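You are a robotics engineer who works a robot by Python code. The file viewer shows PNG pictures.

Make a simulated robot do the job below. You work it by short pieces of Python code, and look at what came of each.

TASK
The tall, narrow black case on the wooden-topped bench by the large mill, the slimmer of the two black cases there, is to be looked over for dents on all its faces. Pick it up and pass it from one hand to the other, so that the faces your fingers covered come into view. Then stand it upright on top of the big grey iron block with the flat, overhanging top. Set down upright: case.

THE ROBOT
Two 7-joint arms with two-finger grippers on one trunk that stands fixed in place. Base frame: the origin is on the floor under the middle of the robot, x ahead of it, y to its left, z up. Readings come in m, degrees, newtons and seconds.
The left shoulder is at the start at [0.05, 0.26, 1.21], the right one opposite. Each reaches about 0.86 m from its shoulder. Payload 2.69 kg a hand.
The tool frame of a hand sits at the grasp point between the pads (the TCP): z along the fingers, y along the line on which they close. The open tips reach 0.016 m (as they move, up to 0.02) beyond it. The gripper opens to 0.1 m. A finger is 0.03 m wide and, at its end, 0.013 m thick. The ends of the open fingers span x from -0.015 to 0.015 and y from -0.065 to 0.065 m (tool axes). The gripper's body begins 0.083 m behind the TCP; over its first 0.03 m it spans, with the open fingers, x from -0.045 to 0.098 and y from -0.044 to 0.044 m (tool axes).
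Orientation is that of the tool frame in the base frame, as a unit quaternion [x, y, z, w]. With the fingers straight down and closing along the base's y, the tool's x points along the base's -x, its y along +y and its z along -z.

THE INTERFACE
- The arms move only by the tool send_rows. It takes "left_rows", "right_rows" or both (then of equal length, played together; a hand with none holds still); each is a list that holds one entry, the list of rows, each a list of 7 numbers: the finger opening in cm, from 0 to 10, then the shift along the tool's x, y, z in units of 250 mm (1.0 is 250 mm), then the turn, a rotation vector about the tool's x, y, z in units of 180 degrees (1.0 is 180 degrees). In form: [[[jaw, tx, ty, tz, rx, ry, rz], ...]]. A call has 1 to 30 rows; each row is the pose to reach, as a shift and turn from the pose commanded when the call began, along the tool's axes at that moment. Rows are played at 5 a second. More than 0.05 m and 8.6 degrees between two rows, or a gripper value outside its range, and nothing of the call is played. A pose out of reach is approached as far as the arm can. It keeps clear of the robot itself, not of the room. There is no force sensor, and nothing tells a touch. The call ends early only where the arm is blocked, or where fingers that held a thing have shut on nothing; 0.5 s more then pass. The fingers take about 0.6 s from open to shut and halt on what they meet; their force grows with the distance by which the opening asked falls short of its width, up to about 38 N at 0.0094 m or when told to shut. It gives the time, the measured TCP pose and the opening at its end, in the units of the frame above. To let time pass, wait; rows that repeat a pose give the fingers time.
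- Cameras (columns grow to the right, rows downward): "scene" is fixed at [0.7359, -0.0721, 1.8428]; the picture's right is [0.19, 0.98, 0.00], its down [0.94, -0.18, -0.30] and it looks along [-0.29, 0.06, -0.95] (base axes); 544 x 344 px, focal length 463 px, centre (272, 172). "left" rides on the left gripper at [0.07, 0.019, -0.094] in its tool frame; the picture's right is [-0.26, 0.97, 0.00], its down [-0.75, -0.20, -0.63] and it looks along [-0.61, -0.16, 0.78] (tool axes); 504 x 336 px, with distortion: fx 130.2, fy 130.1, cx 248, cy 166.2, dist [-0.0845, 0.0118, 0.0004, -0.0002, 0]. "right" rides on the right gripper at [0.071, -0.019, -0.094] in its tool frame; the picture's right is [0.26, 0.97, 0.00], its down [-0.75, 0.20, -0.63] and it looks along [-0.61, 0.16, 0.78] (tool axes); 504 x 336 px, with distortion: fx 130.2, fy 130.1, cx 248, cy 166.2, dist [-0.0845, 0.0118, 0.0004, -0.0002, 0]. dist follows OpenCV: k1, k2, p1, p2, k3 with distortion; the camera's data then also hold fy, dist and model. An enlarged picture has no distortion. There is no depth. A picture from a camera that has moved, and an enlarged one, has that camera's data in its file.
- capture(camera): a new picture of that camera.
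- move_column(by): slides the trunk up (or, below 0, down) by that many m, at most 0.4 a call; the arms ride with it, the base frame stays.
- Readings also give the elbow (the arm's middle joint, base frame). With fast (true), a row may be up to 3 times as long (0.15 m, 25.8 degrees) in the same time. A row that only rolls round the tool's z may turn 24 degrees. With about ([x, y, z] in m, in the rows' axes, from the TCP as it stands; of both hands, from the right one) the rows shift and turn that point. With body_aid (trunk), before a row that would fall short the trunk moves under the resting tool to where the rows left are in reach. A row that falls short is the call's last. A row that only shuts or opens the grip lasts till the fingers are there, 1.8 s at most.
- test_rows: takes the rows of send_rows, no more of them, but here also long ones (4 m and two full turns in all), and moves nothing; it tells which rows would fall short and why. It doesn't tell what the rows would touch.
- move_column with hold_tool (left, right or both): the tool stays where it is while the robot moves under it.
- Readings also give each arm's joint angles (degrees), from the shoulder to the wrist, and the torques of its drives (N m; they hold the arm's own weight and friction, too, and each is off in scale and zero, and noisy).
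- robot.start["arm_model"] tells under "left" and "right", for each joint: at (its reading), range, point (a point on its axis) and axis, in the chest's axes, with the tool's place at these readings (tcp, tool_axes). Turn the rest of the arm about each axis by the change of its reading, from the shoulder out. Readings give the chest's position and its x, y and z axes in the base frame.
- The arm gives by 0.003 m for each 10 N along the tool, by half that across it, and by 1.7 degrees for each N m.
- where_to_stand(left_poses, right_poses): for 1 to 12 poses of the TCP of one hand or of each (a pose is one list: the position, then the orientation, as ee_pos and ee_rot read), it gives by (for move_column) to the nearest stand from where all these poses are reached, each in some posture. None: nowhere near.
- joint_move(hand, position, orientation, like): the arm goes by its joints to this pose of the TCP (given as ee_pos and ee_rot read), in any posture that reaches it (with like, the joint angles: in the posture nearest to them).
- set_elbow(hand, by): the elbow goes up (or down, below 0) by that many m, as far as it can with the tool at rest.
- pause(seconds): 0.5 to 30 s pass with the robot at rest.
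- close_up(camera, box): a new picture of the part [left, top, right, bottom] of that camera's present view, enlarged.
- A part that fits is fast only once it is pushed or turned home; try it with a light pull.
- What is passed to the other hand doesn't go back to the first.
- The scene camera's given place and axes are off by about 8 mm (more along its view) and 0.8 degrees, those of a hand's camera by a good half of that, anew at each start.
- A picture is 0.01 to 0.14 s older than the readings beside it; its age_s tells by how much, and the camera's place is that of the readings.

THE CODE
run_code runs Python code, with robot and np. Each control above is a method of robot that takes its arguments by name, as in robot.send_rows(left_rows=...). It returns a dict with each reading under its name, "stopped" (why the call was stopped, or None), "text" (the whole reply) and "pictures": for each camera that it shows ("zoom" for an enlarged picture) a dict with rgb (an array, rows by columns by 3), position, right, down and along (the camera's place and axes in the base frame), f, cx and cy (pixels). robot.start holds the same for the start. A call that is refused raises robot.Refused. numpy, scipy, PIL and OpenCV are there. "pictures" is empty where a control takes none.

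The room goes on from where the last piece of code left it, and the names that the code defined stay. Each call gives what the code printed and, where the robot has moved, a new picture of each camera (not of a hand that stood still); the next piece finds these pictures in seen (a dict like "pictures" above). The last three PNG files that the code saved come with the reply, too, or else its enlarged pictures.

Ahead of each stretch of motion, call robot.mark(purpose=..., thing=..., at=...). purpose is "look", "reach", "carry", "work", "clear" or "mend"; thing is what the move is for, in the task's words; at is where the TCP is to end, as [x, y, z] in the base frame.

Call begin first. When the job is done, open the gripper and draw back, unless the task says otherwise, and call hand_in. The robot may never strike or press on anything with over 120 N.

Request:
begin()

```text
The code runs in /workdir/runs/start0.
t: 0.0
left_ee_pos: [0.422, 0.1422, 1.2924]
left_ee_rot: [0.0, 1.0, 0.0, 0.0]
left_width: 0.0998
left_joint angles: [117.9, 29.4, -76.4, 90.8, -62.8, 115.2, -109.4]
left_joint torques: [19.82, -0.75, 4.38, -3.3, 0.11, 0.03, -0.11]
left_elbow: [0.3098, 0.4029, 1.3541]
right_ee_pos: [0.3463, -0.1491, 1.2922]
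right_ee_rot: [0.001, 1.0, 0.002, 0.0]
right_width: 0.1
right_joint angles: [119.0, 34.5, -71.4, 105.3, -54.6, 114.4, -97.1]
right_joint torques: [12.25, -1.18, 5.64, -3.82, 0.07, -0.02, -0.04]
right_elbow: [0.2919, -0.431, 1.3534]
trunk travel left (down, up): [-0.268, 0.054]
chest position: [0.0006, -0.0, 1.2107]
chest axes: [[1.0, -0.0002, 0.0], [0.0002, 1.0, 0.0], [0.0, 0.0, 1.0]]
at 0 s; pictures: scene, right, left
```

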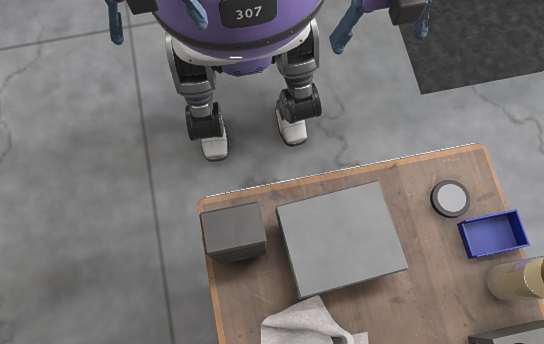

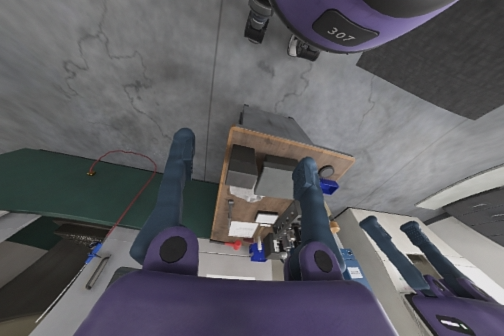

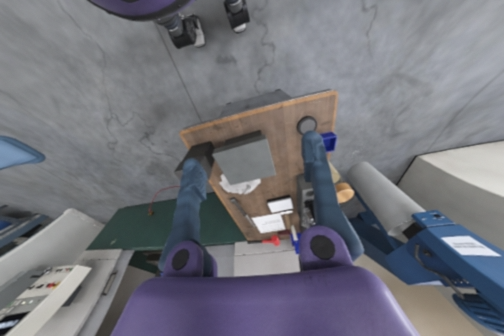

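```python
import json
print(robot.start.keys())
print(robot.start["arm_model"])
for k,v in robot.start["pictures"].items():
    print(k,{a:b for a,b in v.items() if a!='rgb'})
from PIL import Image
z=robot.close_up(camera="scene",box=[170,130,442,344])
z=robot.close_up(camera="right",box=[200,110,350,270])
z=robot.close_up(camera="left",box=[170,80,370,270])
```

```text
dict_keys(['stopped', 'text', 't', 'left_ee_pos', 'left_ee_rot', 'left_width', 'left_joint angles', 'left_joint torques', 'left_elbow', 'right_ee_pos', 'right_ee_rot', 'right_width', 'right_joint angles', 'right_joint torques', 'right_elbow', 'trunk travel left (down, up)', 'chest position', 'chest axes', 'pictures', 'arm_model'])
{'left': {'at': [117.93, 29.4, -76.42, 90.79, -62.78, 115.16, -109.43], 'range': [[-66.0, 170.0], [-23.0, 147.0], [-147.0, 147.0], [2.0, 144.0], [-164.0, 164.0], [-115.0, 115.0], [-172.0, 172.0]], 'point': [[0.05, 0.1914, 0.0], [0.05, 0.26, 0.0], [0.1262, 0.3086, 0.0404], [0.3102, 0.4051, 0.1433], [0.3565, 0.3272, 0.1951], [0.422, 0.1415, 0.2877], [0.422, 0.1415, 0.2327]], 'axis': [[0.0, -1.0, 0.0], [-0.4685, 0.0, 0.8835], [-0.7697, -0.4909, -0.4081], [0.5572, -0.2045, -0.8048], [-0.301, 0.8535, -0.4253], [0.9431, 0.3326, 0.0001], [-0.0001, 0.0001, 1.0]], 'slides': [False, False, False, False, False, False, False], 'tcp': [0.4221, 0.1415, 0.0827], 'tool_axes': [[-1.0, 0.0, -0.0001], [0.0, 1.0, -0.0001], [0.0001, -0.0001, -1.0]]}, 'right': {'at': [119.01, 34.46, -71.43, 105.29, -54.6, 114.35, -97.07], 'range': [[-66.0, 170.0], [-23.0, 147.0], [-147.0, 147.0], [2.0, 144.0], [-164.0, 164.0], [-115.0, 115.0], [-172.0, 172.0]], 'point': [[0.05, -0.1914, 0.0], [0.05, -0.26, 0.0], [0.1214, -0.316, 0.0396], [0.2943, -0.4311, 0.1427], [0.3214, -0.3454, 0.1957], [0.3461, -0.1489, 0.2858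], [0.3462, -0.1488, 0.2308]], 'axis': [[0.0, -1.0, 0.0], [0.485, 0.0, -0.8745], [0.7211, -0.5658, 0.3999], [-0.6173, -0.2625, 0.7416], [0.1134, 0.9031, 0.4141], [-0.9922, 0.1249, -0.0006], [0.0008, 0.0019, -1.0]], 'slides': [False, False, False, False, False, False, False], 'tcp': [0.3463, -0.1485, 0.0808], 'tool_axes': [[-1.0, 0.0018, -0.0008], [0.0018, 1.0, 0.0019], [0.0008, 0.0019, -1.0]]}}
scene {'position': array([ 0.7359, -0.0721,  1.8428]), 'right': array([0.1933, 0.9811, 0.    ]), 'down': array([ 0.9364, -0.1845, -0.2985]), 'along': array([-0.2929,  0.0577, -0.9544]), 'f': 463.0, 'cx': 272.0, 'cy': 172.0, 'age_s': 0.089}
right {'position': array([ 0.2755, -0.1672,  1.3841]), 'right': array([-0.2575,  0.9663,  0.0026]), 'down': array([0.7499, 0.1981, 0.6312]), 'along': array([ 0.6094,  0.1645, -0.7756]), 'f': 130.2, 'cx': 248.0, 'cy': 166.2, 'fy': 130.1, 'dist': array([-0.0845,  0.0118,  0.0004, -0.0002,  0.    ]), 'model': 'radial', 'age_s': 0.076}
left {'position': array([0.3511, 0.1606, 1.3865]), 'right': array([0.2582, 0.9661, 0.    ]), 'down': array([ 0.7505, -0.2006,  0.6297]), 'along': array([ 0.6083, -0.1625, -0.7769]), 'f': 130.2, 'cx': 248.0, 'cy': 166.2, 'fy': 130.1, 'dist': array([-0.0845,  0.0118,  0.0004, -0.0002,  0.    ]), 'model': 'radial', 'age_s': 0.075}
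at 0 s; pictures: 002_zoom.png, 003_zoom.png, 004_zoom.png
```

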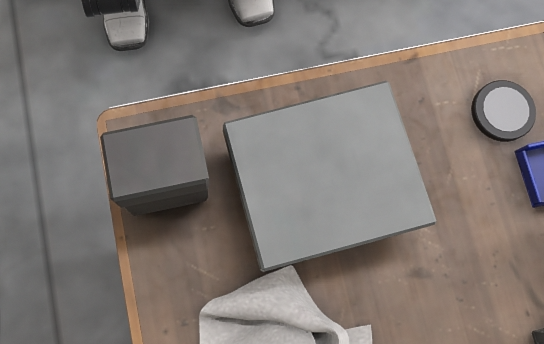

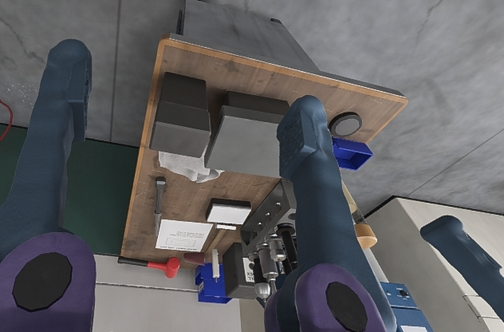

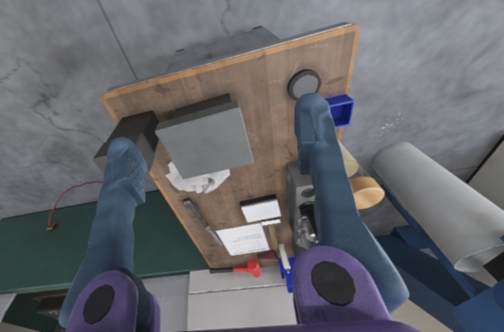

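```python
import cv2
def save(p,name,s=2):
    im=Image.fromarray(np.asarray(p['rgb']).astype(np.uint8))
    im=im.resize((im.width*s,im.height*s),Image.BICUBIC); im.save(name)
def cu(cam,box,name=None,s=2):
    r=robot.close_up(camera=cam,box=box); p=r['pictures']['zoom']
    if name: save(p,name,s)
    return p
zs=cu("scene",[190,190,290,275],"zs.png")
zr=cu("right",[212,132,282,200],"zr.png")
zl=cu("left",[165,125,240,190],"zl.png")
for p in (zs,zr,zl): print(p['rgb'].shape,{a:b for a,b in p.items() if a!='rgb'})
```

```text
(344, 544, 3) {'position': array([ 0.7359, -0.0721,  1.8428]), 'right': array([0.1933, 0.9811, 0.    ]), 'down': array([ 0.9364, -0.1845, -0.2985]), 'along': array([-0.2929,  0.0577, -0.9544]), 'f': 1873.7, 'cx': 401.5, 'cy': -72.8, 'age_s': 0.089}
(332, 504, 3) {'position': array([ 0.2755, -0.1672,  1.3841]), 'right': array([-0.2575,  0.9663,  0.0026]), 'down': array([0.7499, 0.1981, 0.6312]), 'along': array([ 0.6094,  0.1645, -0.7756]), 'f': 626.8, 'cx': 256.8, 'cy': 166.7, 'age_s': 0.076}
(332, 504, 3) {'position': array([0.3511, 0.1606, 1.3865]), 'right': array([0.2582, 0.9661, 0.    ]), 'down': array([ 0.7505, -0.2006,  0.6297]), 'along': array([ 0.6083, -0.1625, -0.7769]), 'f': 636.6, 'cx': 483.6, 'cy': 210.8, 'age_s': 0.075}
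at 0 s; pictures: zs.png, zr.png, zl.png
```

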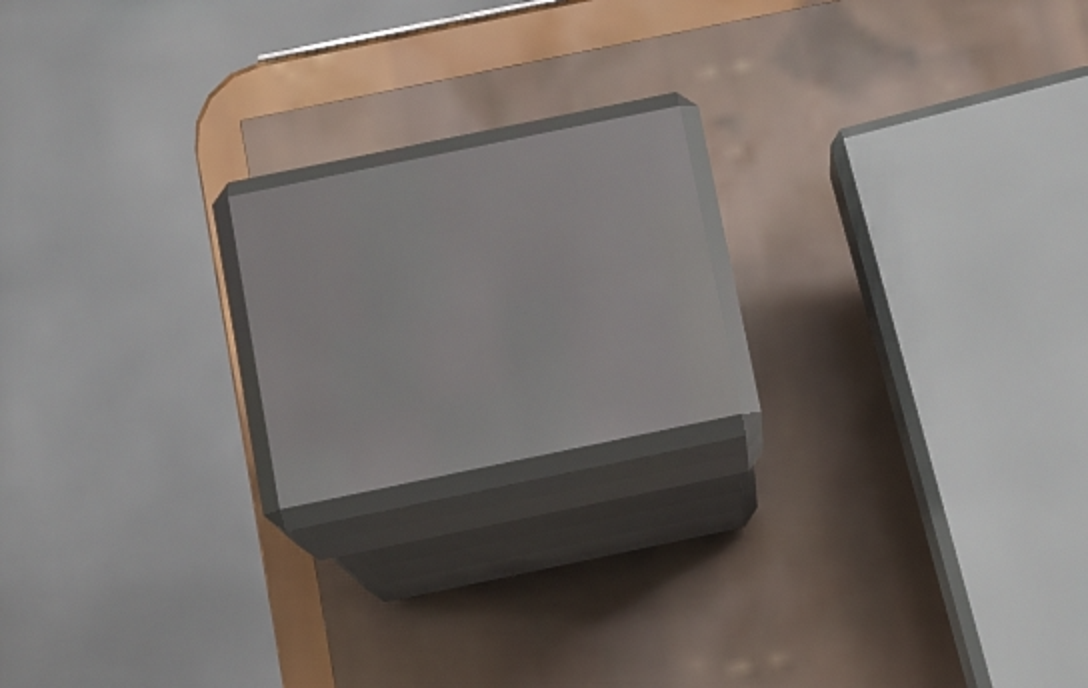

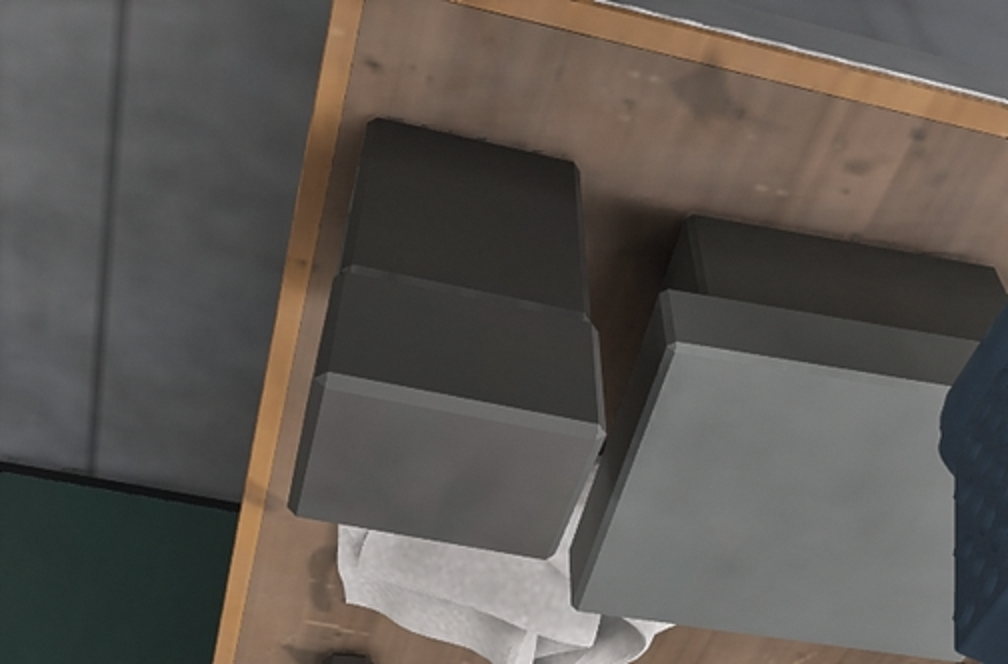

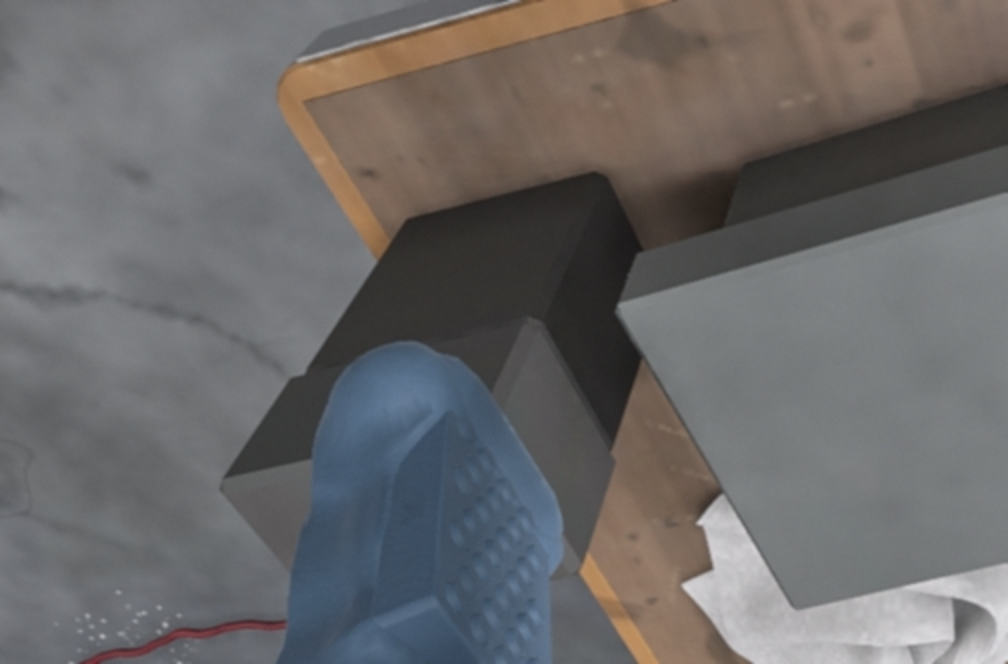

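```python
def ray(p,u,v,s=2):
    u=(u+0.5)/s-0.5 if False else u/s; v=v/s
    x=(u-p['cx'])/p['f']; y=(v-p['cy'])/p.get('fy',p['f'])
    if 'dist' in p:
        K=np.array([[p['f'],0,p['cx']],[0,p['fy'],p['cy']],[0,0,1]])
        x,y=cv2.undistortPointsIter(np.array([[[u,v]]],float),K,np.array(p['dist']),None,None,(3,100,1e-9))[0,0]
    d=np.array(p['along'])+x*np.array(p['right'])+y*np.array(p['down'])
    return np.array(p['position']),d/np.linalg.norm(d)
def tri(*rs):
    A=np.zeros((3,3));b=np.zeros(3)
    for o,d in rs:
        M=np.eye(3)-np.outer(d,d);A+=M;b+=M@o
    X=np.linalg.solve(A,b)
    return X.round(4),[round(float(np.linalg.norm(np.cross(X-o,d))),4) for o,d in rs]
def onz(r,z):
    o,d=r; return (o+d*(z-o[2])/d[2]).round(4)
for a,b in [((229,196),(326,387)),((682,106),(597,437)),((742,413),(550,557)),((280,511),(297,514))]:
    print(tri(ray(zs,*a),ray(zr,*b)))
print('top near -y', tri(ray(zs,229,196),ray(zr,326,387),ray(zl,223,490)))
print('bottom -y',tri(ray(zr,376,118),ray(zl,408,218)))
print('bottom +y',tri(ray(zr,574,161),ray(zl,596,172)))
print('lid +y',tri(ray(zr,587,318),ray(zl,528,319)))
print('block corner',tri(ray(zr,675,347),ray(zl,620,307),ray(zs,845,138)))
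print('table inner corner',tri(ray(zl,304,101),ray(zs,241,121)))
print('spot',tri(ray(zl,368,173),ray(zr,375,66)))
zs2=cu("scene",[265,170,420,310],"zs.png")
zr2=cu("right",[225,140,315,240],"zr.png")
zl2=cu("left",[200,120,290,195],"zl.png")
```

```text
(array([ 0.5516, -0.1564,  1.0802]), [0.0007, 0.0007])
(array([ 0.5511, -0.0626,  1.0791]), [0.0012, 0.0012])
(array([ 0.616 , -0.0614,  1.0772]), [0.0003, 0.0003])
(array([ 0.6173, -0.1562,  1.0769]), [0.0007, 0.0007])
top near -y (array([ 0.5556, -0.1542,  1.0756]), [0.0059, 0.0013, 0.0067])
bottom -y (array([ 0.5625, -0.1538,  0.888 ]), [0.0014, 0.0014])
bottom +y (array([ 0.5616, -0.062 ,  0.8894]), [0.0024, 0.0024])
lid +y (array([ 0.562 , -0.0609,  1.003 ]), [0.0015, 0.0015])
block corner (array([ 0.5549, -0.0246,  1.0175]), [0.0035, 0.0064, 0.0048])
table inner corner (array([ 0.4948, -0.1658,  0.8999]), [0.0075, 0.0075])
spot (array([ 0.538 , -0.1591,  0.8875]), [0.0017, 0.0017])
at 0 s; pictures: zs.png, zr.png, zl.png
```

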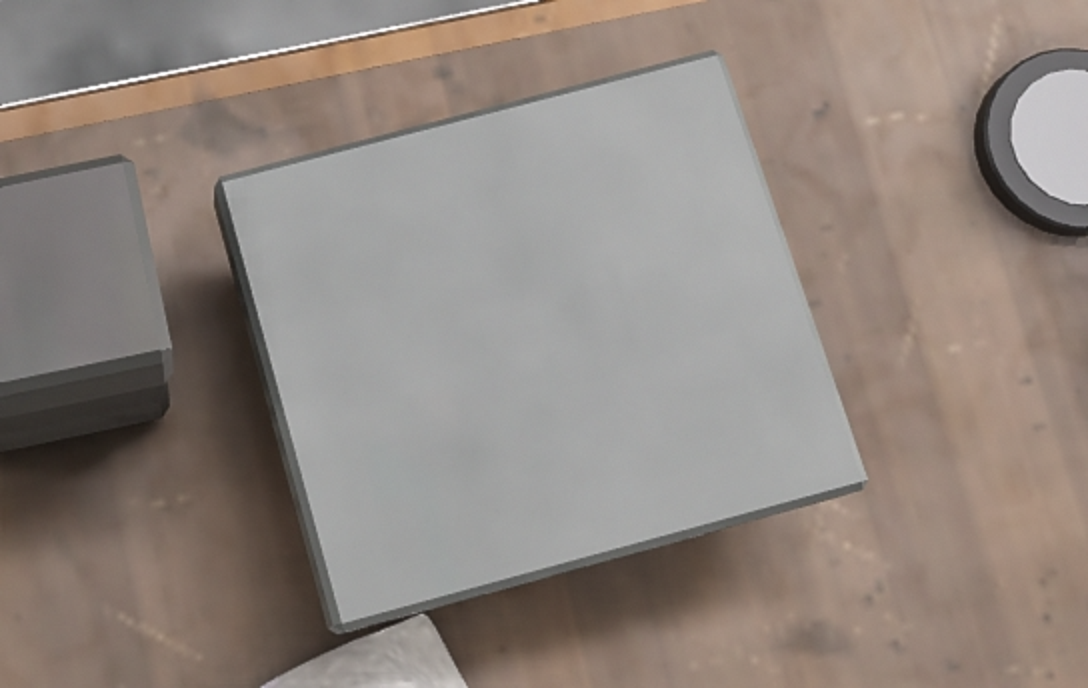

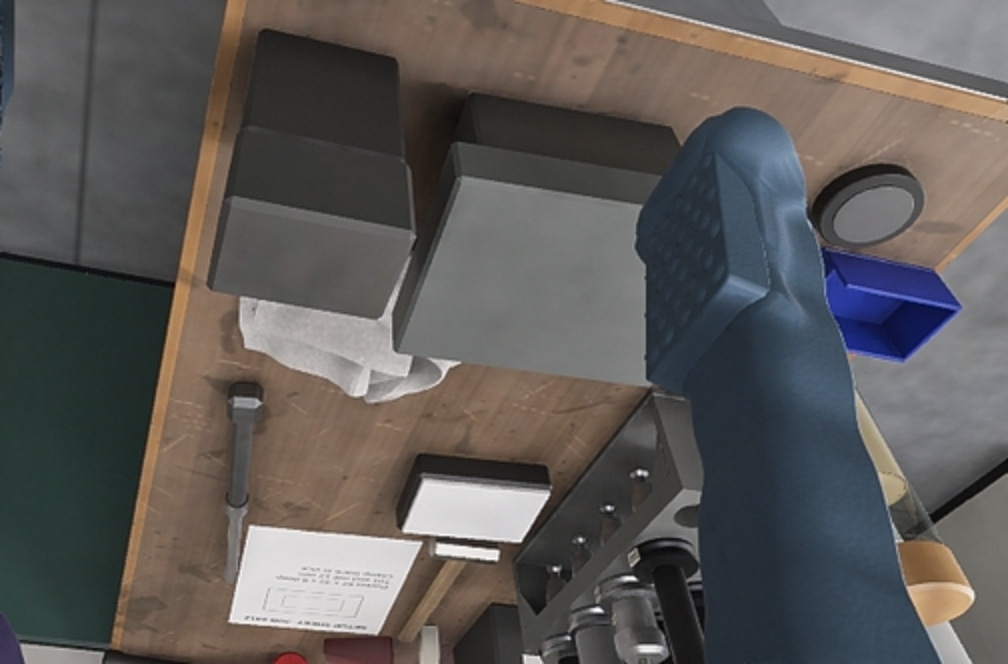

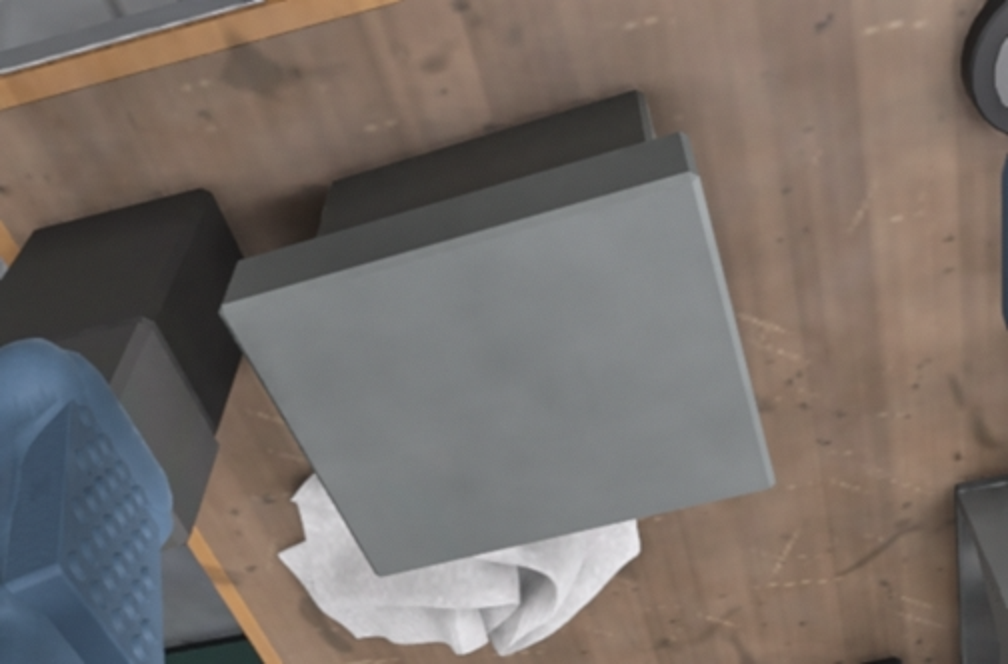

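```python
print(tri(ray(zs2,224,183),ray(zr2,462,179),ray(zl2,222,310)))
print(tri(ray(zr2,462,179),ray(zl2,222,310)))
print(tri(ray(zs2,717,57),ray(zl2,693,177)))
print(tri(ray(zs2,864,480),ray(zl2,770,486)))
print(tri(ray(zs2,341,624),ray(zr2,398,351),ray(zl2,380,575)))
print(tri(ray(zr2,398,351),ray(zl2,380,575)))
print('scene-right',tri(ray(zs2,224,183),ray(zr2,462,179)),tri(ray(zs2,341,624),ray(zr2,398,351)))
zr3=cu("right",[235,200,305,270],"zr.png")
zl3=cu("left",[255,180,345,260],"zl.png")
save(robot.start['pictures']['scene'],'sc.png')
```

```text
(array([ 0.5551, -0.0246,  1.0177]), [0.0044, 0.0034, 0.0062])
(array([ 0.5632, -0.0245,  1.0082]), [0.0019, 0.0019])
(array([0.5427, 0.1652, 1.0306]), [0.0024, 0.0024])
(array([0.7015, 0.1746, 1.026 ]), [0.0, 0.0])
(array([ 0.7161, -0.0155,  1.0164]), [0.0027, 0.0028, 0.0047])
(array([ 0.7249, -0.0153,  1.0095]), [0.0019, 0.0019])
scene-right (array([ 0.5517, -0.0273,  1.0198]), [0.0017, 0.0017]) (array([ 0.7138, -0.0173,  1.0162]), [0.0009, 0.0009])
at 0 s; pictures: zr.png, zl.png, sc.png
```

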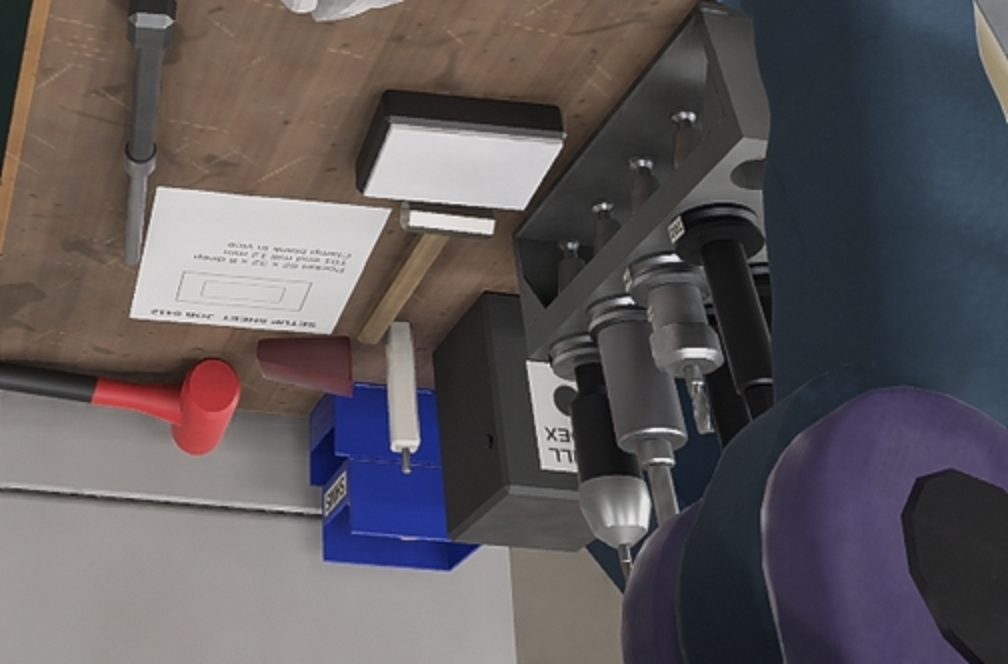

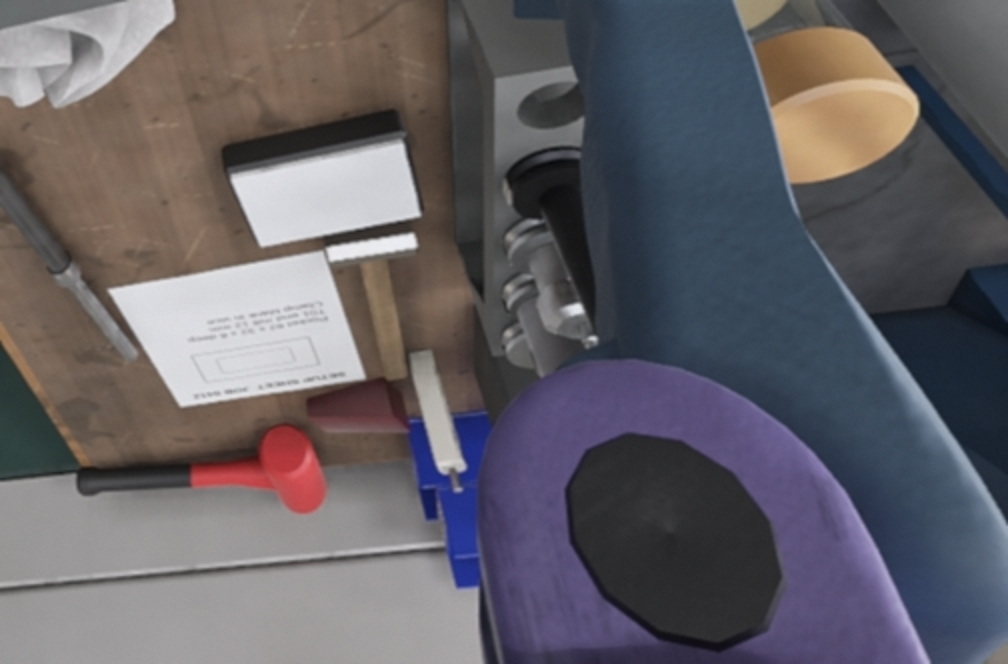

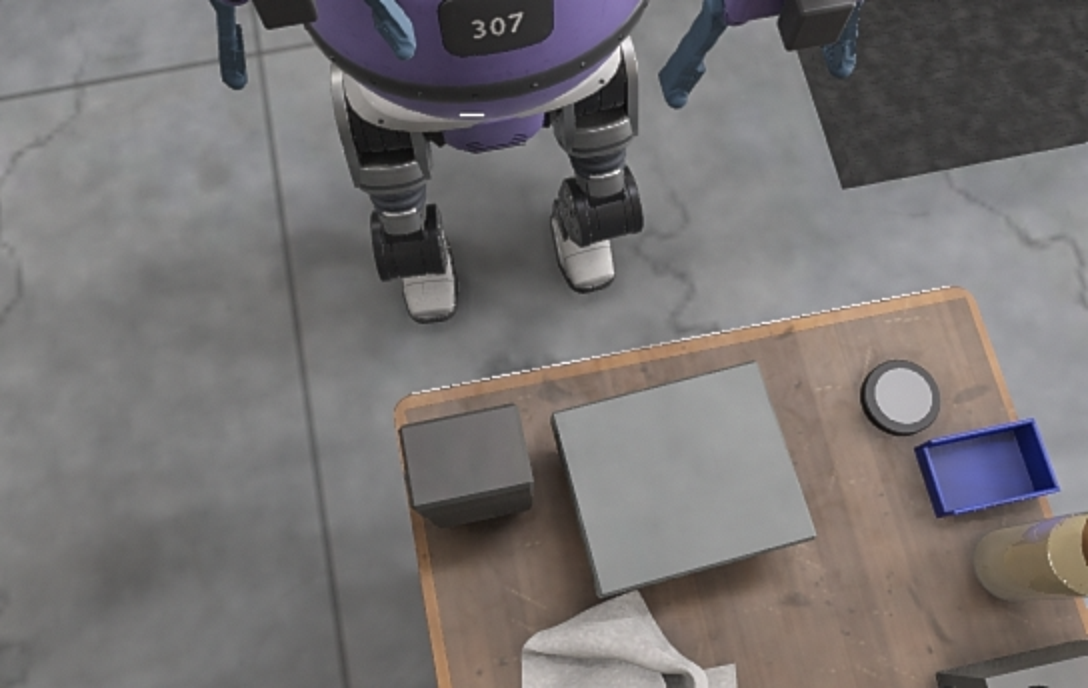

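```python
f1=cu("right",[120,110,360,290],"f1.png")
f2=cu("right",[345,200,504,336],"f2.png")
f3=cu("scene",[315,0,445,70],"f3.png")
```

```text
at 0 s; pictures: f1.png, f2.png, f3.png
```

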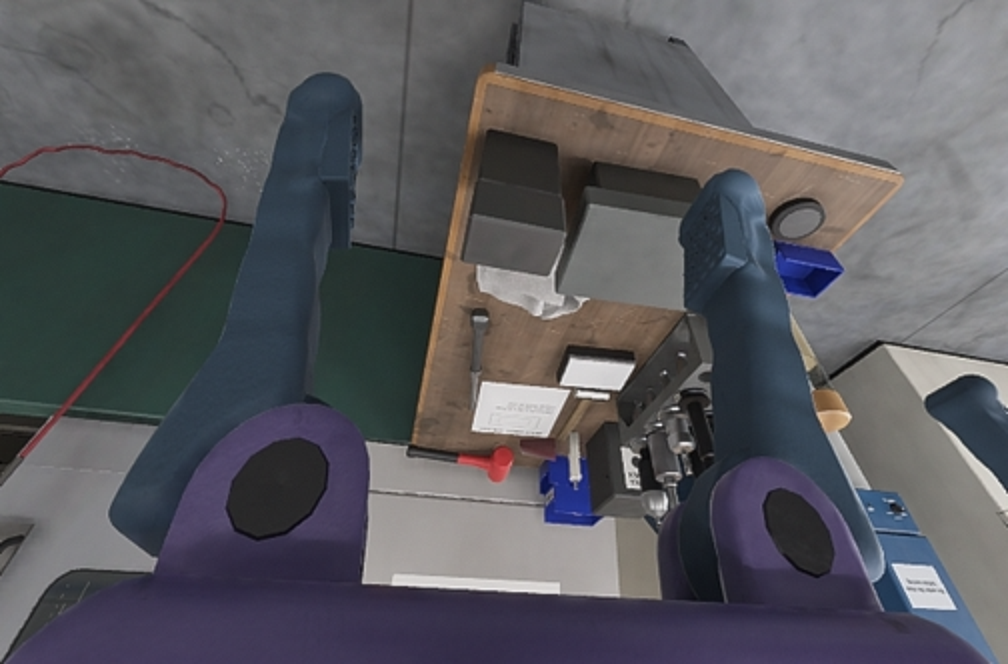

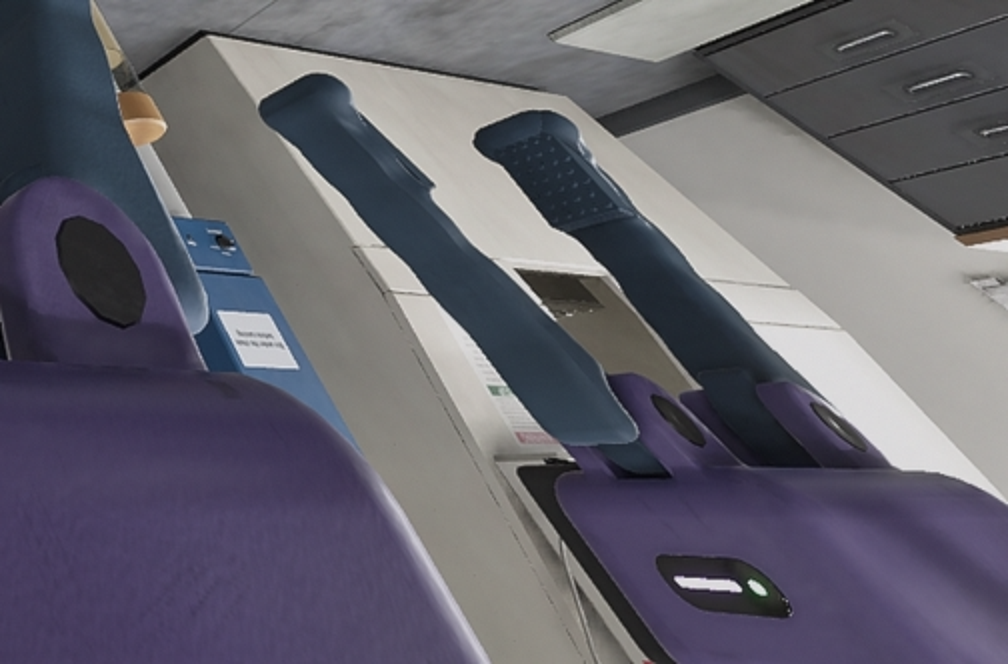

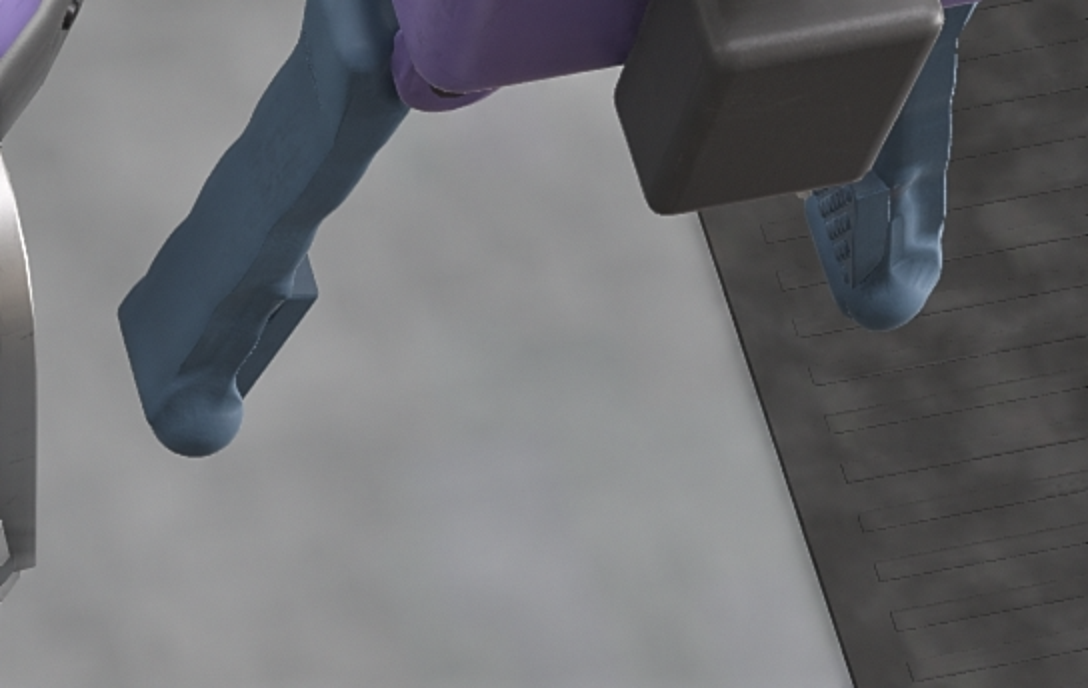

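```python
from scipy.spatial.transform import Rotation as Ro
S=robot.start
def proj(p,X):
    X=np.atleast_2d(X)-np.array(p['position'])
    z=X@np.array(p['along']); x=X@np.array(p['right'])/z; y=X@np.array(p['down'])/z
    if 'dist' in p:
        k1,k2,p1,p2,k3=p['dist']; r2=x*x+y*y; s=1+k1*r2+k2*r2**2+k3*r2**3
        x,y=x*s+2*p1*x*y+p2*(r2+2*x*x),y*s+p1*(r2+2*y*y)+2*p2*x*y
    return np.c_[x*p['f']+p['cx'],y*p.get('fy',p['f'])+p['cy']]
Rr=Ro.from_quat(S['right_ee_rot']).as_matrix(); pr=np.array(S['right_ee_pos'])
def rect(p,R,t,x0,name):
    ys=np.arange(-0.08,0.08,0.0002); zs_=np.arange(0.03,-0.1,-0.0002)
    Y,Z=np.meshgrid(ys,zs_)
    P=np.c_[np.full(Y.size,x0),Y.ravel(),Z.ravel()]@R.T+t
    uv=proj(p,P).reshape(*Y.shape,2).astype(np.float32)
    im=cv2.remap(np.asarray(p['rgb']).astype(np.uint8),uv[...,0],uv[...,1],cv2.INTER_CUBIC)
    im=np.clip(im*1.5,0,255).astype(np.uint8)
    for i in range(0,im.shape[1],50): cv2.line(im,(i,0),(i,im.shape[0]),(255,255,0),1); cv2.putText(im,"%d"%round(ys[i]*1000),(i+2,12),0,0.4,(255,0,0))
    for i in range(0,im.shape[0],50): cv2.line(im,(0,i),(im.shape[1],i),(255,255,0),1); cv2.putText(im,"%d"%round(zs_[i]*1000),(2,i+12),0,0.4,(255,0,0))
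    Image.fromarray(im).save(name)
rect(f1,Rr,pr,0.013,"r1.png")
```

```text
at 0 s; pictures: r1.png
```

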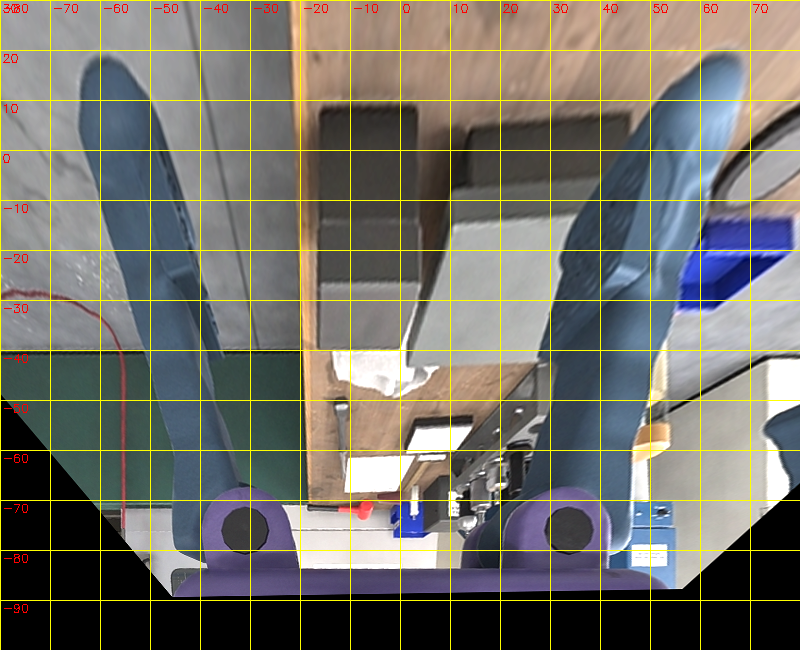

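```python
from scipy.spatial.transform import Slerp
from scipy.optimize import least_squares
def frame(z,x):
    z=np.array(z,float);z/=np.linalg.norm(z);x=np.array(x,float);x-=z*(x@z);x/=np.linalg.norm(x)
    return Ro.from_matrix(np.c_[x,np.cross(z,x),z])
cmd={h:(np.array(S[h+'_ee_pos']),Ro.from_quat(S[h+'_ee_rot'])) for h in('left','right')}
def torows(base,poses,jaws):
    p0,R0=base; out=[]
    if np.isscalar(jaws): jaws=[jaws]*len(poses)
    for (p,R),j in zip(poses,jaws):
        out.append([float(j)]+list(map(float,R0.inv().apply(p-p0)/0.25))+list(map(float,(R0.inv()*R).as_rotvec()/np.pi)))
    return [out]
def ease(n,a=0.25):
    t=np.linspace(0,1,2001); v=np.minimum(1,np.minimum(t/a,(1-t)/a)); s=np.cumsum(v); s/=s[-1]
    return np.interp(np.arange(1,n+1)/n,t,s)
def bez(P,s):
    P=[np.array(p,float) for p in P]
    while len(P)>1: P=[(1-s)*a+s*b for a,b in zip(P,P[1:])]
    return P[0]
def path(a,b,n,via=(),rend=1.0,rstart=0.0):
    sl=Slerp([0,1],Ro.concatenate([a[1],b[1]]))
    return [(bez([a[0],*via,b[0]],s),sl(float(np.clip((s-rstart)/(rend-rstart),0,1)))) for s in ease(n)]
def steps(a,ps):
    q=[a]+ps
    return round(max(np.linalg.norm(x[0]-y[0]) for x,y in zip(q,q[1:])),4),round(max(np.degrees((x[1].inv()*y[1]).magnitude()) for x,y in zip(q,q[1:])),2)
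AM=S['arm_model']
def fk(h,q,chest=np.array(S['chest position'])):
    m=AM[h];R=Ro.identity();t=np.zeros(3);pts=[]
    for i in range(7):
        p=np.array(m['point'][i]);pts.append(R.apply(p)+t+chest)
        r=Ro.from_rotvec(np.array(m['axis'][i])*np.radians(q[i]-m['at'][i]))
        t=t+R.apply(p-r.apply(p));R=R*r
    return R.apply(m['tcp'])+t+chest,R*Ro.from_matrix(np.array(m['tool_axes']).T),pts
def ik(h,pose,q0):
    rg=np.array(AM[h]['range'])
    def f(q):
        p,R,_=fk(h,q); return np.r_[(p-pose[0])*1000,np.degrees((R.inv()*pose[1]).as_rotvec())*3,(q-q0)*0.02]
    r=least_squares(f,np.clip(q0,rg[:,0]+.01,rg[:,1]-.01),bounds=(rg[:,0],rg[:,1]))
    return r.x,np.abs(r.fun[:6]).max()
def follow(h,ps,q):
    for i,p in enumerate(ps):
        q,e=ik(h,p,np.array(q))
        if i%4==3 or i==len(ps)-1: print(i,p[0].round(3),q.round(0),round(e,2),fk(h,q)[2][3].round(2))
    return q
Rg=frame([0,0,-1],[0,-1,0])
pre=(np.array([0.587,-0.109,1.135]),Rg); g=(np.array([0.587,-0.109,1.043]),Rg)
for yaw in (0,30):
    Rz=Ro.from_euler('z',yaw,degrees=True)
    ho=(np.array([0.56,-0.05,1.22]),Rz*Rg)
    ps=path(cmd['right'],pre,15)+path(pre,g,4)+path(g,ho,8)
    print(robot.test_rows(right_rows=torows(cmd['right'],ps,10))['text'])
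    follow('right',ps,S['right_joint angles'])
    RL=Rz*frame([0,-1,0],[0,0,1])
    lg=(ho[0]+[0,0,-0.07],RL); lp=(lg[0]-RL.apply([0,0,0.11]),RL); pl=(np.array([0.63,0.075,1.10]),RL)
    ps=path(cmd['left'],lp,20)+path(lp,lg,4)+path(lg,pl,4)
    print(robot.test_rows(left_rows=torows(cmd['left'],ps,10))['text'])
    follow('left',ps,S['left_joint angles'])
```

```text
right hand would fall short: row 10, 11, 12, 13, 14, 15, 16, 17, 18, 19, 20, 21, 22, 23, 24, 25, 26, 27 (row 10: joint 6, 7 at its end (1 is at the shoulder); short by 0.026 m and 8.0 degrees; another posture of the arm reaches the last pose; with body_aid the robot looks for a place from which the rows are in reach)
3 [ 0.392 -0.142  1.262] [ 113.   32.  -72.  101.  -63.  114. -119.] 0.0 [ 0.32 -0.42  1.33]
7 [ 0.477 -0.127  1.207] [ 104.   27.  -74.   89.  -77.  112. -162.] 0.0 [ 0.34 -0.39  1.29]
11 [ 0.561 -0.113  1.152] [ 101.   24.  -82.   90.  -90.   99. -172.] 67.47 [ 0.35 -0.38  1.27]
15 [ 0.587 -0.109  1.12 ] [ 116.   23. -110.   97.  -90.   74. -172.] 74.1 [ 0.33 -0.37  1.34]
19 [ 0.586 -0.107  1.05 ] [ 123.   16. -130.  100.  -90.   53. -172.] 77.87 [ 0.33 -0.34  1.37]
23 [ 0.569 -0.07   1.161] [ 106.   19.  -88.   90.  -90.   93. -172.] 81.37 [ 0.36 -0.35  1.3 ]
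26 [ 0.56 -0.05  1.22] [ 103.   15.  -72.   83.  -90.  106. -172.] 86.07 [ 0.37 -0.32  1.29]
every row is in reach
3 [0.437 0.133 1.277] [ 114.   30.  -76.   87.  -59.  111. -105.] 0.0 [0.32 0.41 1.33]
7 [0.473 0.112 1.24 ] [103.  33. -75.  80. -48.  99. -95.] 0.0 [0.33 0.42 1.28]
11 [0.509 0.09  1.202] [ 90.  37. -73.  78. -38.  82. -86.] 0.0 [0.33 0.44 1.22]
15 [0.545 0.069 1.165] [ 75.  39. -70.  81. -27.  60. -82.] 0.0 [0.31 0.45 1.15]
19 [0.56 0.06 1.15] [ 69.  39. -67.  83. -23.  51. -82.] 0.0 [0.3  0.45 1.12]
23 [ 0.56 -0.05  1.15] [ 71.  26. -71.  80. -26.  40. -80.] 0.0 [0.34 0.39 1.12]
27 [0.63  0.075 1.1  ] [ 69.  28. -67.  57. -22.  65. -90.] 0.0 [0.33 0.4  1.11]
right hand would fall short: row 10, 11, 12, 13, 14, 15, 16, 17, 18, 19, 20, 21, 22, 23, 24, 25, 26, 27 (row 10: joint 6, 7 at its end (1 is at the shoulder); short by 0.026 m and 8.0 degrees; another posture of the arm reaches the last pose; with body_aid the robot looks for a place from which the rows are in reach)
3 [ 0.392 -0.142  1.262] [ 113.   32.  -72.  101.  -63.  114. -119.] 0.0 [ 0.32 -0.42  1.33]
7 [ 0.477 -0.127  1.207] [ 104.   27.  -74.   89.  -77.  112. -162.] 0.0 [ 0.34 -0.39  1.29]
11 [ 0.561 -0.113  1.152] [ 101.   24.  -82.   90.  -90.   99. -172.] 67.47 [ 0.35 -0.38  1.27]
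15 [ 0.587 -0.109  1.12 ] [ 116.   23. -110.   97.  -90.   74. -172.] 74.1 [ 0.33 -0.37  1.34]
19 [ 0.586 -0.107  1.05 ] [ 125.   15. -134.  101.  -90.   48. -172.] 81.79 [ 0.32 -0.33  1.38]
23 [ 0.569 -0.07   1.161] [ 148.    5. -147.  112.  -97.   22. -172.] 127.44 [ 0.24 -0.28  1.48]
26 [ 0.56 -0.05  1.22] [ 155.    4. -147.  114. -104.   16. -172.] 147.3 [ 0.2  -0.27  1.5 ]
every row is in reach
3 [0.431 0.132 1.277] [ 114.   32.  -76.   90.  -59.  108. -101.] 0.0 [0.31 0.42 1.33]
7 [0.452 0.107 1.24 ] [102.  41. -74.  94. -52.  85. -84.] 0.0 [0.3  0.46 1.27]
11 [0.475 0.081 1.202] [ 89.  51. -74. 106. -49.  53. -69.] 0.0 [0.27 0.5  1.21]
15 [0.496 0.056 1.165] [ 81.  55. -83. 117. -53.  11. -52.] 0.01 [0.25 0.52 1.18]
19 [0.505 0.045 1.15 ] [ 85.  53. -96. 120. -47. -11. -50.] 0.0 [0.27 0.51 1.19]
23 [ 0.56 -0.05  1.15] [ 89.  33. -99. 104. -41. -15. -51.] 0.0 [0.34 0.42 1.2 ]
27 [0.63  0.075 1.1  ] [  98.   38. -122.   90. -109.  -29.   24.] 0.0 [0.32 0.45 1.24]
at 0 s; pictures: scene
```

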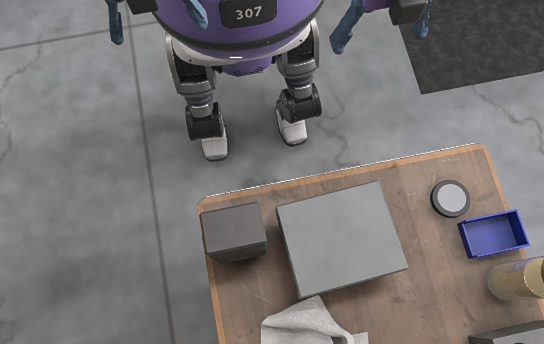

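```python
RR=frame([0,1,0],[0,0,1])
pre=(np.array([0.588,-0.215,1.04]),RR); g=(np.array([0.588,-0.124,1.04]),RR)
p1=path(cmd['right'],pre,22,via=[[0.46,-0.23,1.22],[0.588,-0.27,1.06]],rend=0.95)
print(steps(cmd['right'],p1))
ho=(np.array([0.57,-0.03,1.22]),RR)
ps=p1+path(pre,g,3)+path(g,ho,5,via=[[0.588,-0.124,1.22]])
print(robot.test_rows(right_rows=torows(cmd['right'],ps,10))['text'])
follow('right',ps,S['right_joint angles'])
```

```text
(np.float64(0.0295), np.float64(7.64))
every row is in reach
3 [ 0.377 -0.17   1.271] [114.  40. -72. 102. -54. 112. -98.] 0.0 [ 0.29 -0.46  1.32]
7 [ 0.455 -0.212  1.204] [  99.   48.  -75.   88.  -51.  103. -103.] 0.0 [ 0.28 -0.49  1.25]
11 [ 0.526 -0.237  1.128] [  85.   47.  -75.   69.  -40.   96. -106.] 0.0 [ 0.29 -0.49  1.19]
15 [ 0.574 -0.237  1.066] [  71.   44.  -72.   56.  -25.   88. -104.] 0.0 [ 0.29 -0.47  1.13]
19 [ 0.588 -0.218  1.042] [  62.   44.  -69.   59.  -15.   77. -100.] 0.0 [ 0.28 -0.47  1.1 ]
23 [ 0.588 -0.149  1.04 ] [ 62.  40. -70.  64. -16.  68. -99.] 0.0 [ 0.29 -0.46  1.09]
27 [ 0.581 -0.086  1.196] [ 77.  40. -71.  78. -18.  55. -80.] 0.0 [ 0.31 -0.46  1.16]
29 [ 0.57 -0.03  1.22] [ 80.  36. -73.  81. -19.  48. -76.] 0.0 [ 0.33 -0.44  1.17]
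at 0 s; pictures: scene
```

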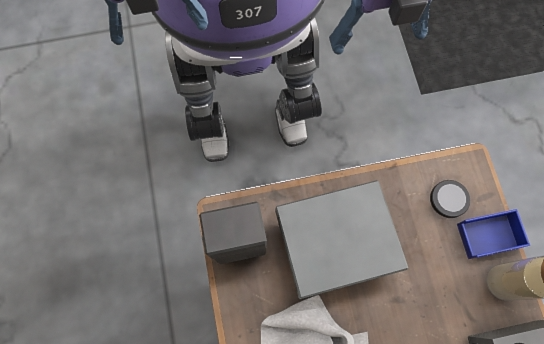

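```python
tips=np.array([[x,y,z] for x in(-.015,.015) for y in(-.065,-.05,.05,.065) for z in(.02,-.02)])
def clear(ps,c=np.array([0.587,-0.109,0.985]),h=np.array([.037,.051,.096])):
    return min(np.linalg.norm(np.maximum(np.abs(R.apply(tips)+p-c)-h,0),axis=1).min() for p,R in ps)
print(clear(p1)); assert clear(p1)>0.03
def go(left=None,right=None,lj=10,rj=10,**k):
    a={}
    if left is not None: a['left_rows']=torows(cmd['left'],left,lj)
    if right is not None: a['right_rows']=torows(cmd['right'],right,rj)
    r=robot.send_rows(**a,**k)
    if left is not None: cmd['left']=left[-1]
    if right is not None: cmd['right']=right[-1]
    print(r['text']); print('stopped',r['stopped'])
    for h in cmd: print(h,'err',(np.array(r[h+'_ee_pos'])-cmd[h][0]).round(4),np.degrees((Ro.from_quat(r[h+'_ee_rot'])*cmd[h][1].inv()).as_rotvec()).round(2))
    return r
robot.mark(purpose="reach",thing="tall, narrow black case",at=[0.588,-0.124,1.04])
r1=go(right=p1)
```

```text
0.037000000000000026
t: 4.7
left_ee_pos: [0.422, 0.1422, 1.2923]
left_ee_rot: [0.0, 1.0, 0.0, 0.0]
left_width: 0.0998
left_joint angles: [117.9, 29.4, -76.4, 90.7, -62.8, 115.2, -109.4]
left_joint torques: [19.98, -1.01, 4.22, -2.95, 0.09, 0.01, -0.11]
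left_elbow: [0.3096, 0.4032, 1.3531]
right_ee_pos: [0.5885, -0.2156, 1.0395]
right_ee_rot: [0.5, 0.502, 0.5, -0.498]
right_width: 0.1
right_joint angles: [68.0, 44.2, -81.0, 58.2, -6.8, 76.4, -104.3]
right_joint torques: [17.46, 3.0, 7.04, 1.19, 0.98, 0.15, 0.02]
right_elbow: [0.2809, -0.479, 1.1196]
right joints allow a turn about the tool's z of: [300.0, -80.0]
trunk travel left (down, up): [-0.268, 0.054]
chest position: [0.0006, -0.0, 1.2105]
chest axes: [[1.0, 0.0, 0.0], [0.0, 1.0, 0.0], [0.0, 0.0, 1.0]]
stopped None
left err [ 0.      0.     -0.0001] [0. 0. 0.]
right err [ 0.0005 -0.0006 -0.0005] [-0.23 -0.23 -0.  ]
at 5 s; pictures: scene, right
```

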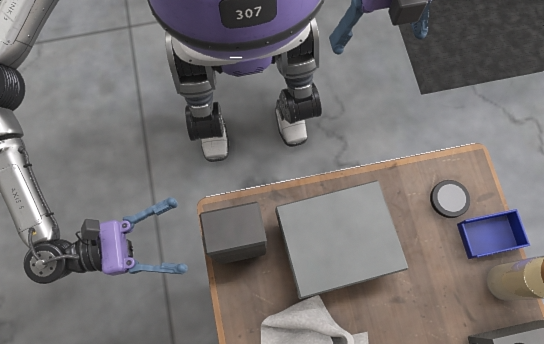

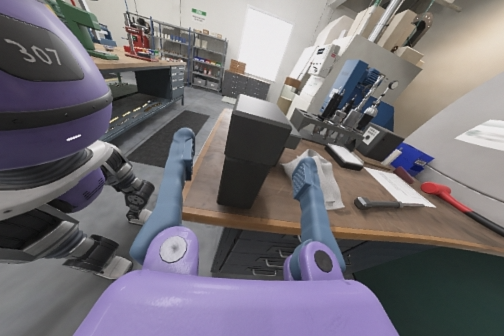

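```python
a_r=cu("right",[190,85,330,215],"zr.png")
a_s=cu("scene",[120,185,280,285],"zs.png")
```

```text
at 5 s; pictures: zr.png, zs.png
```

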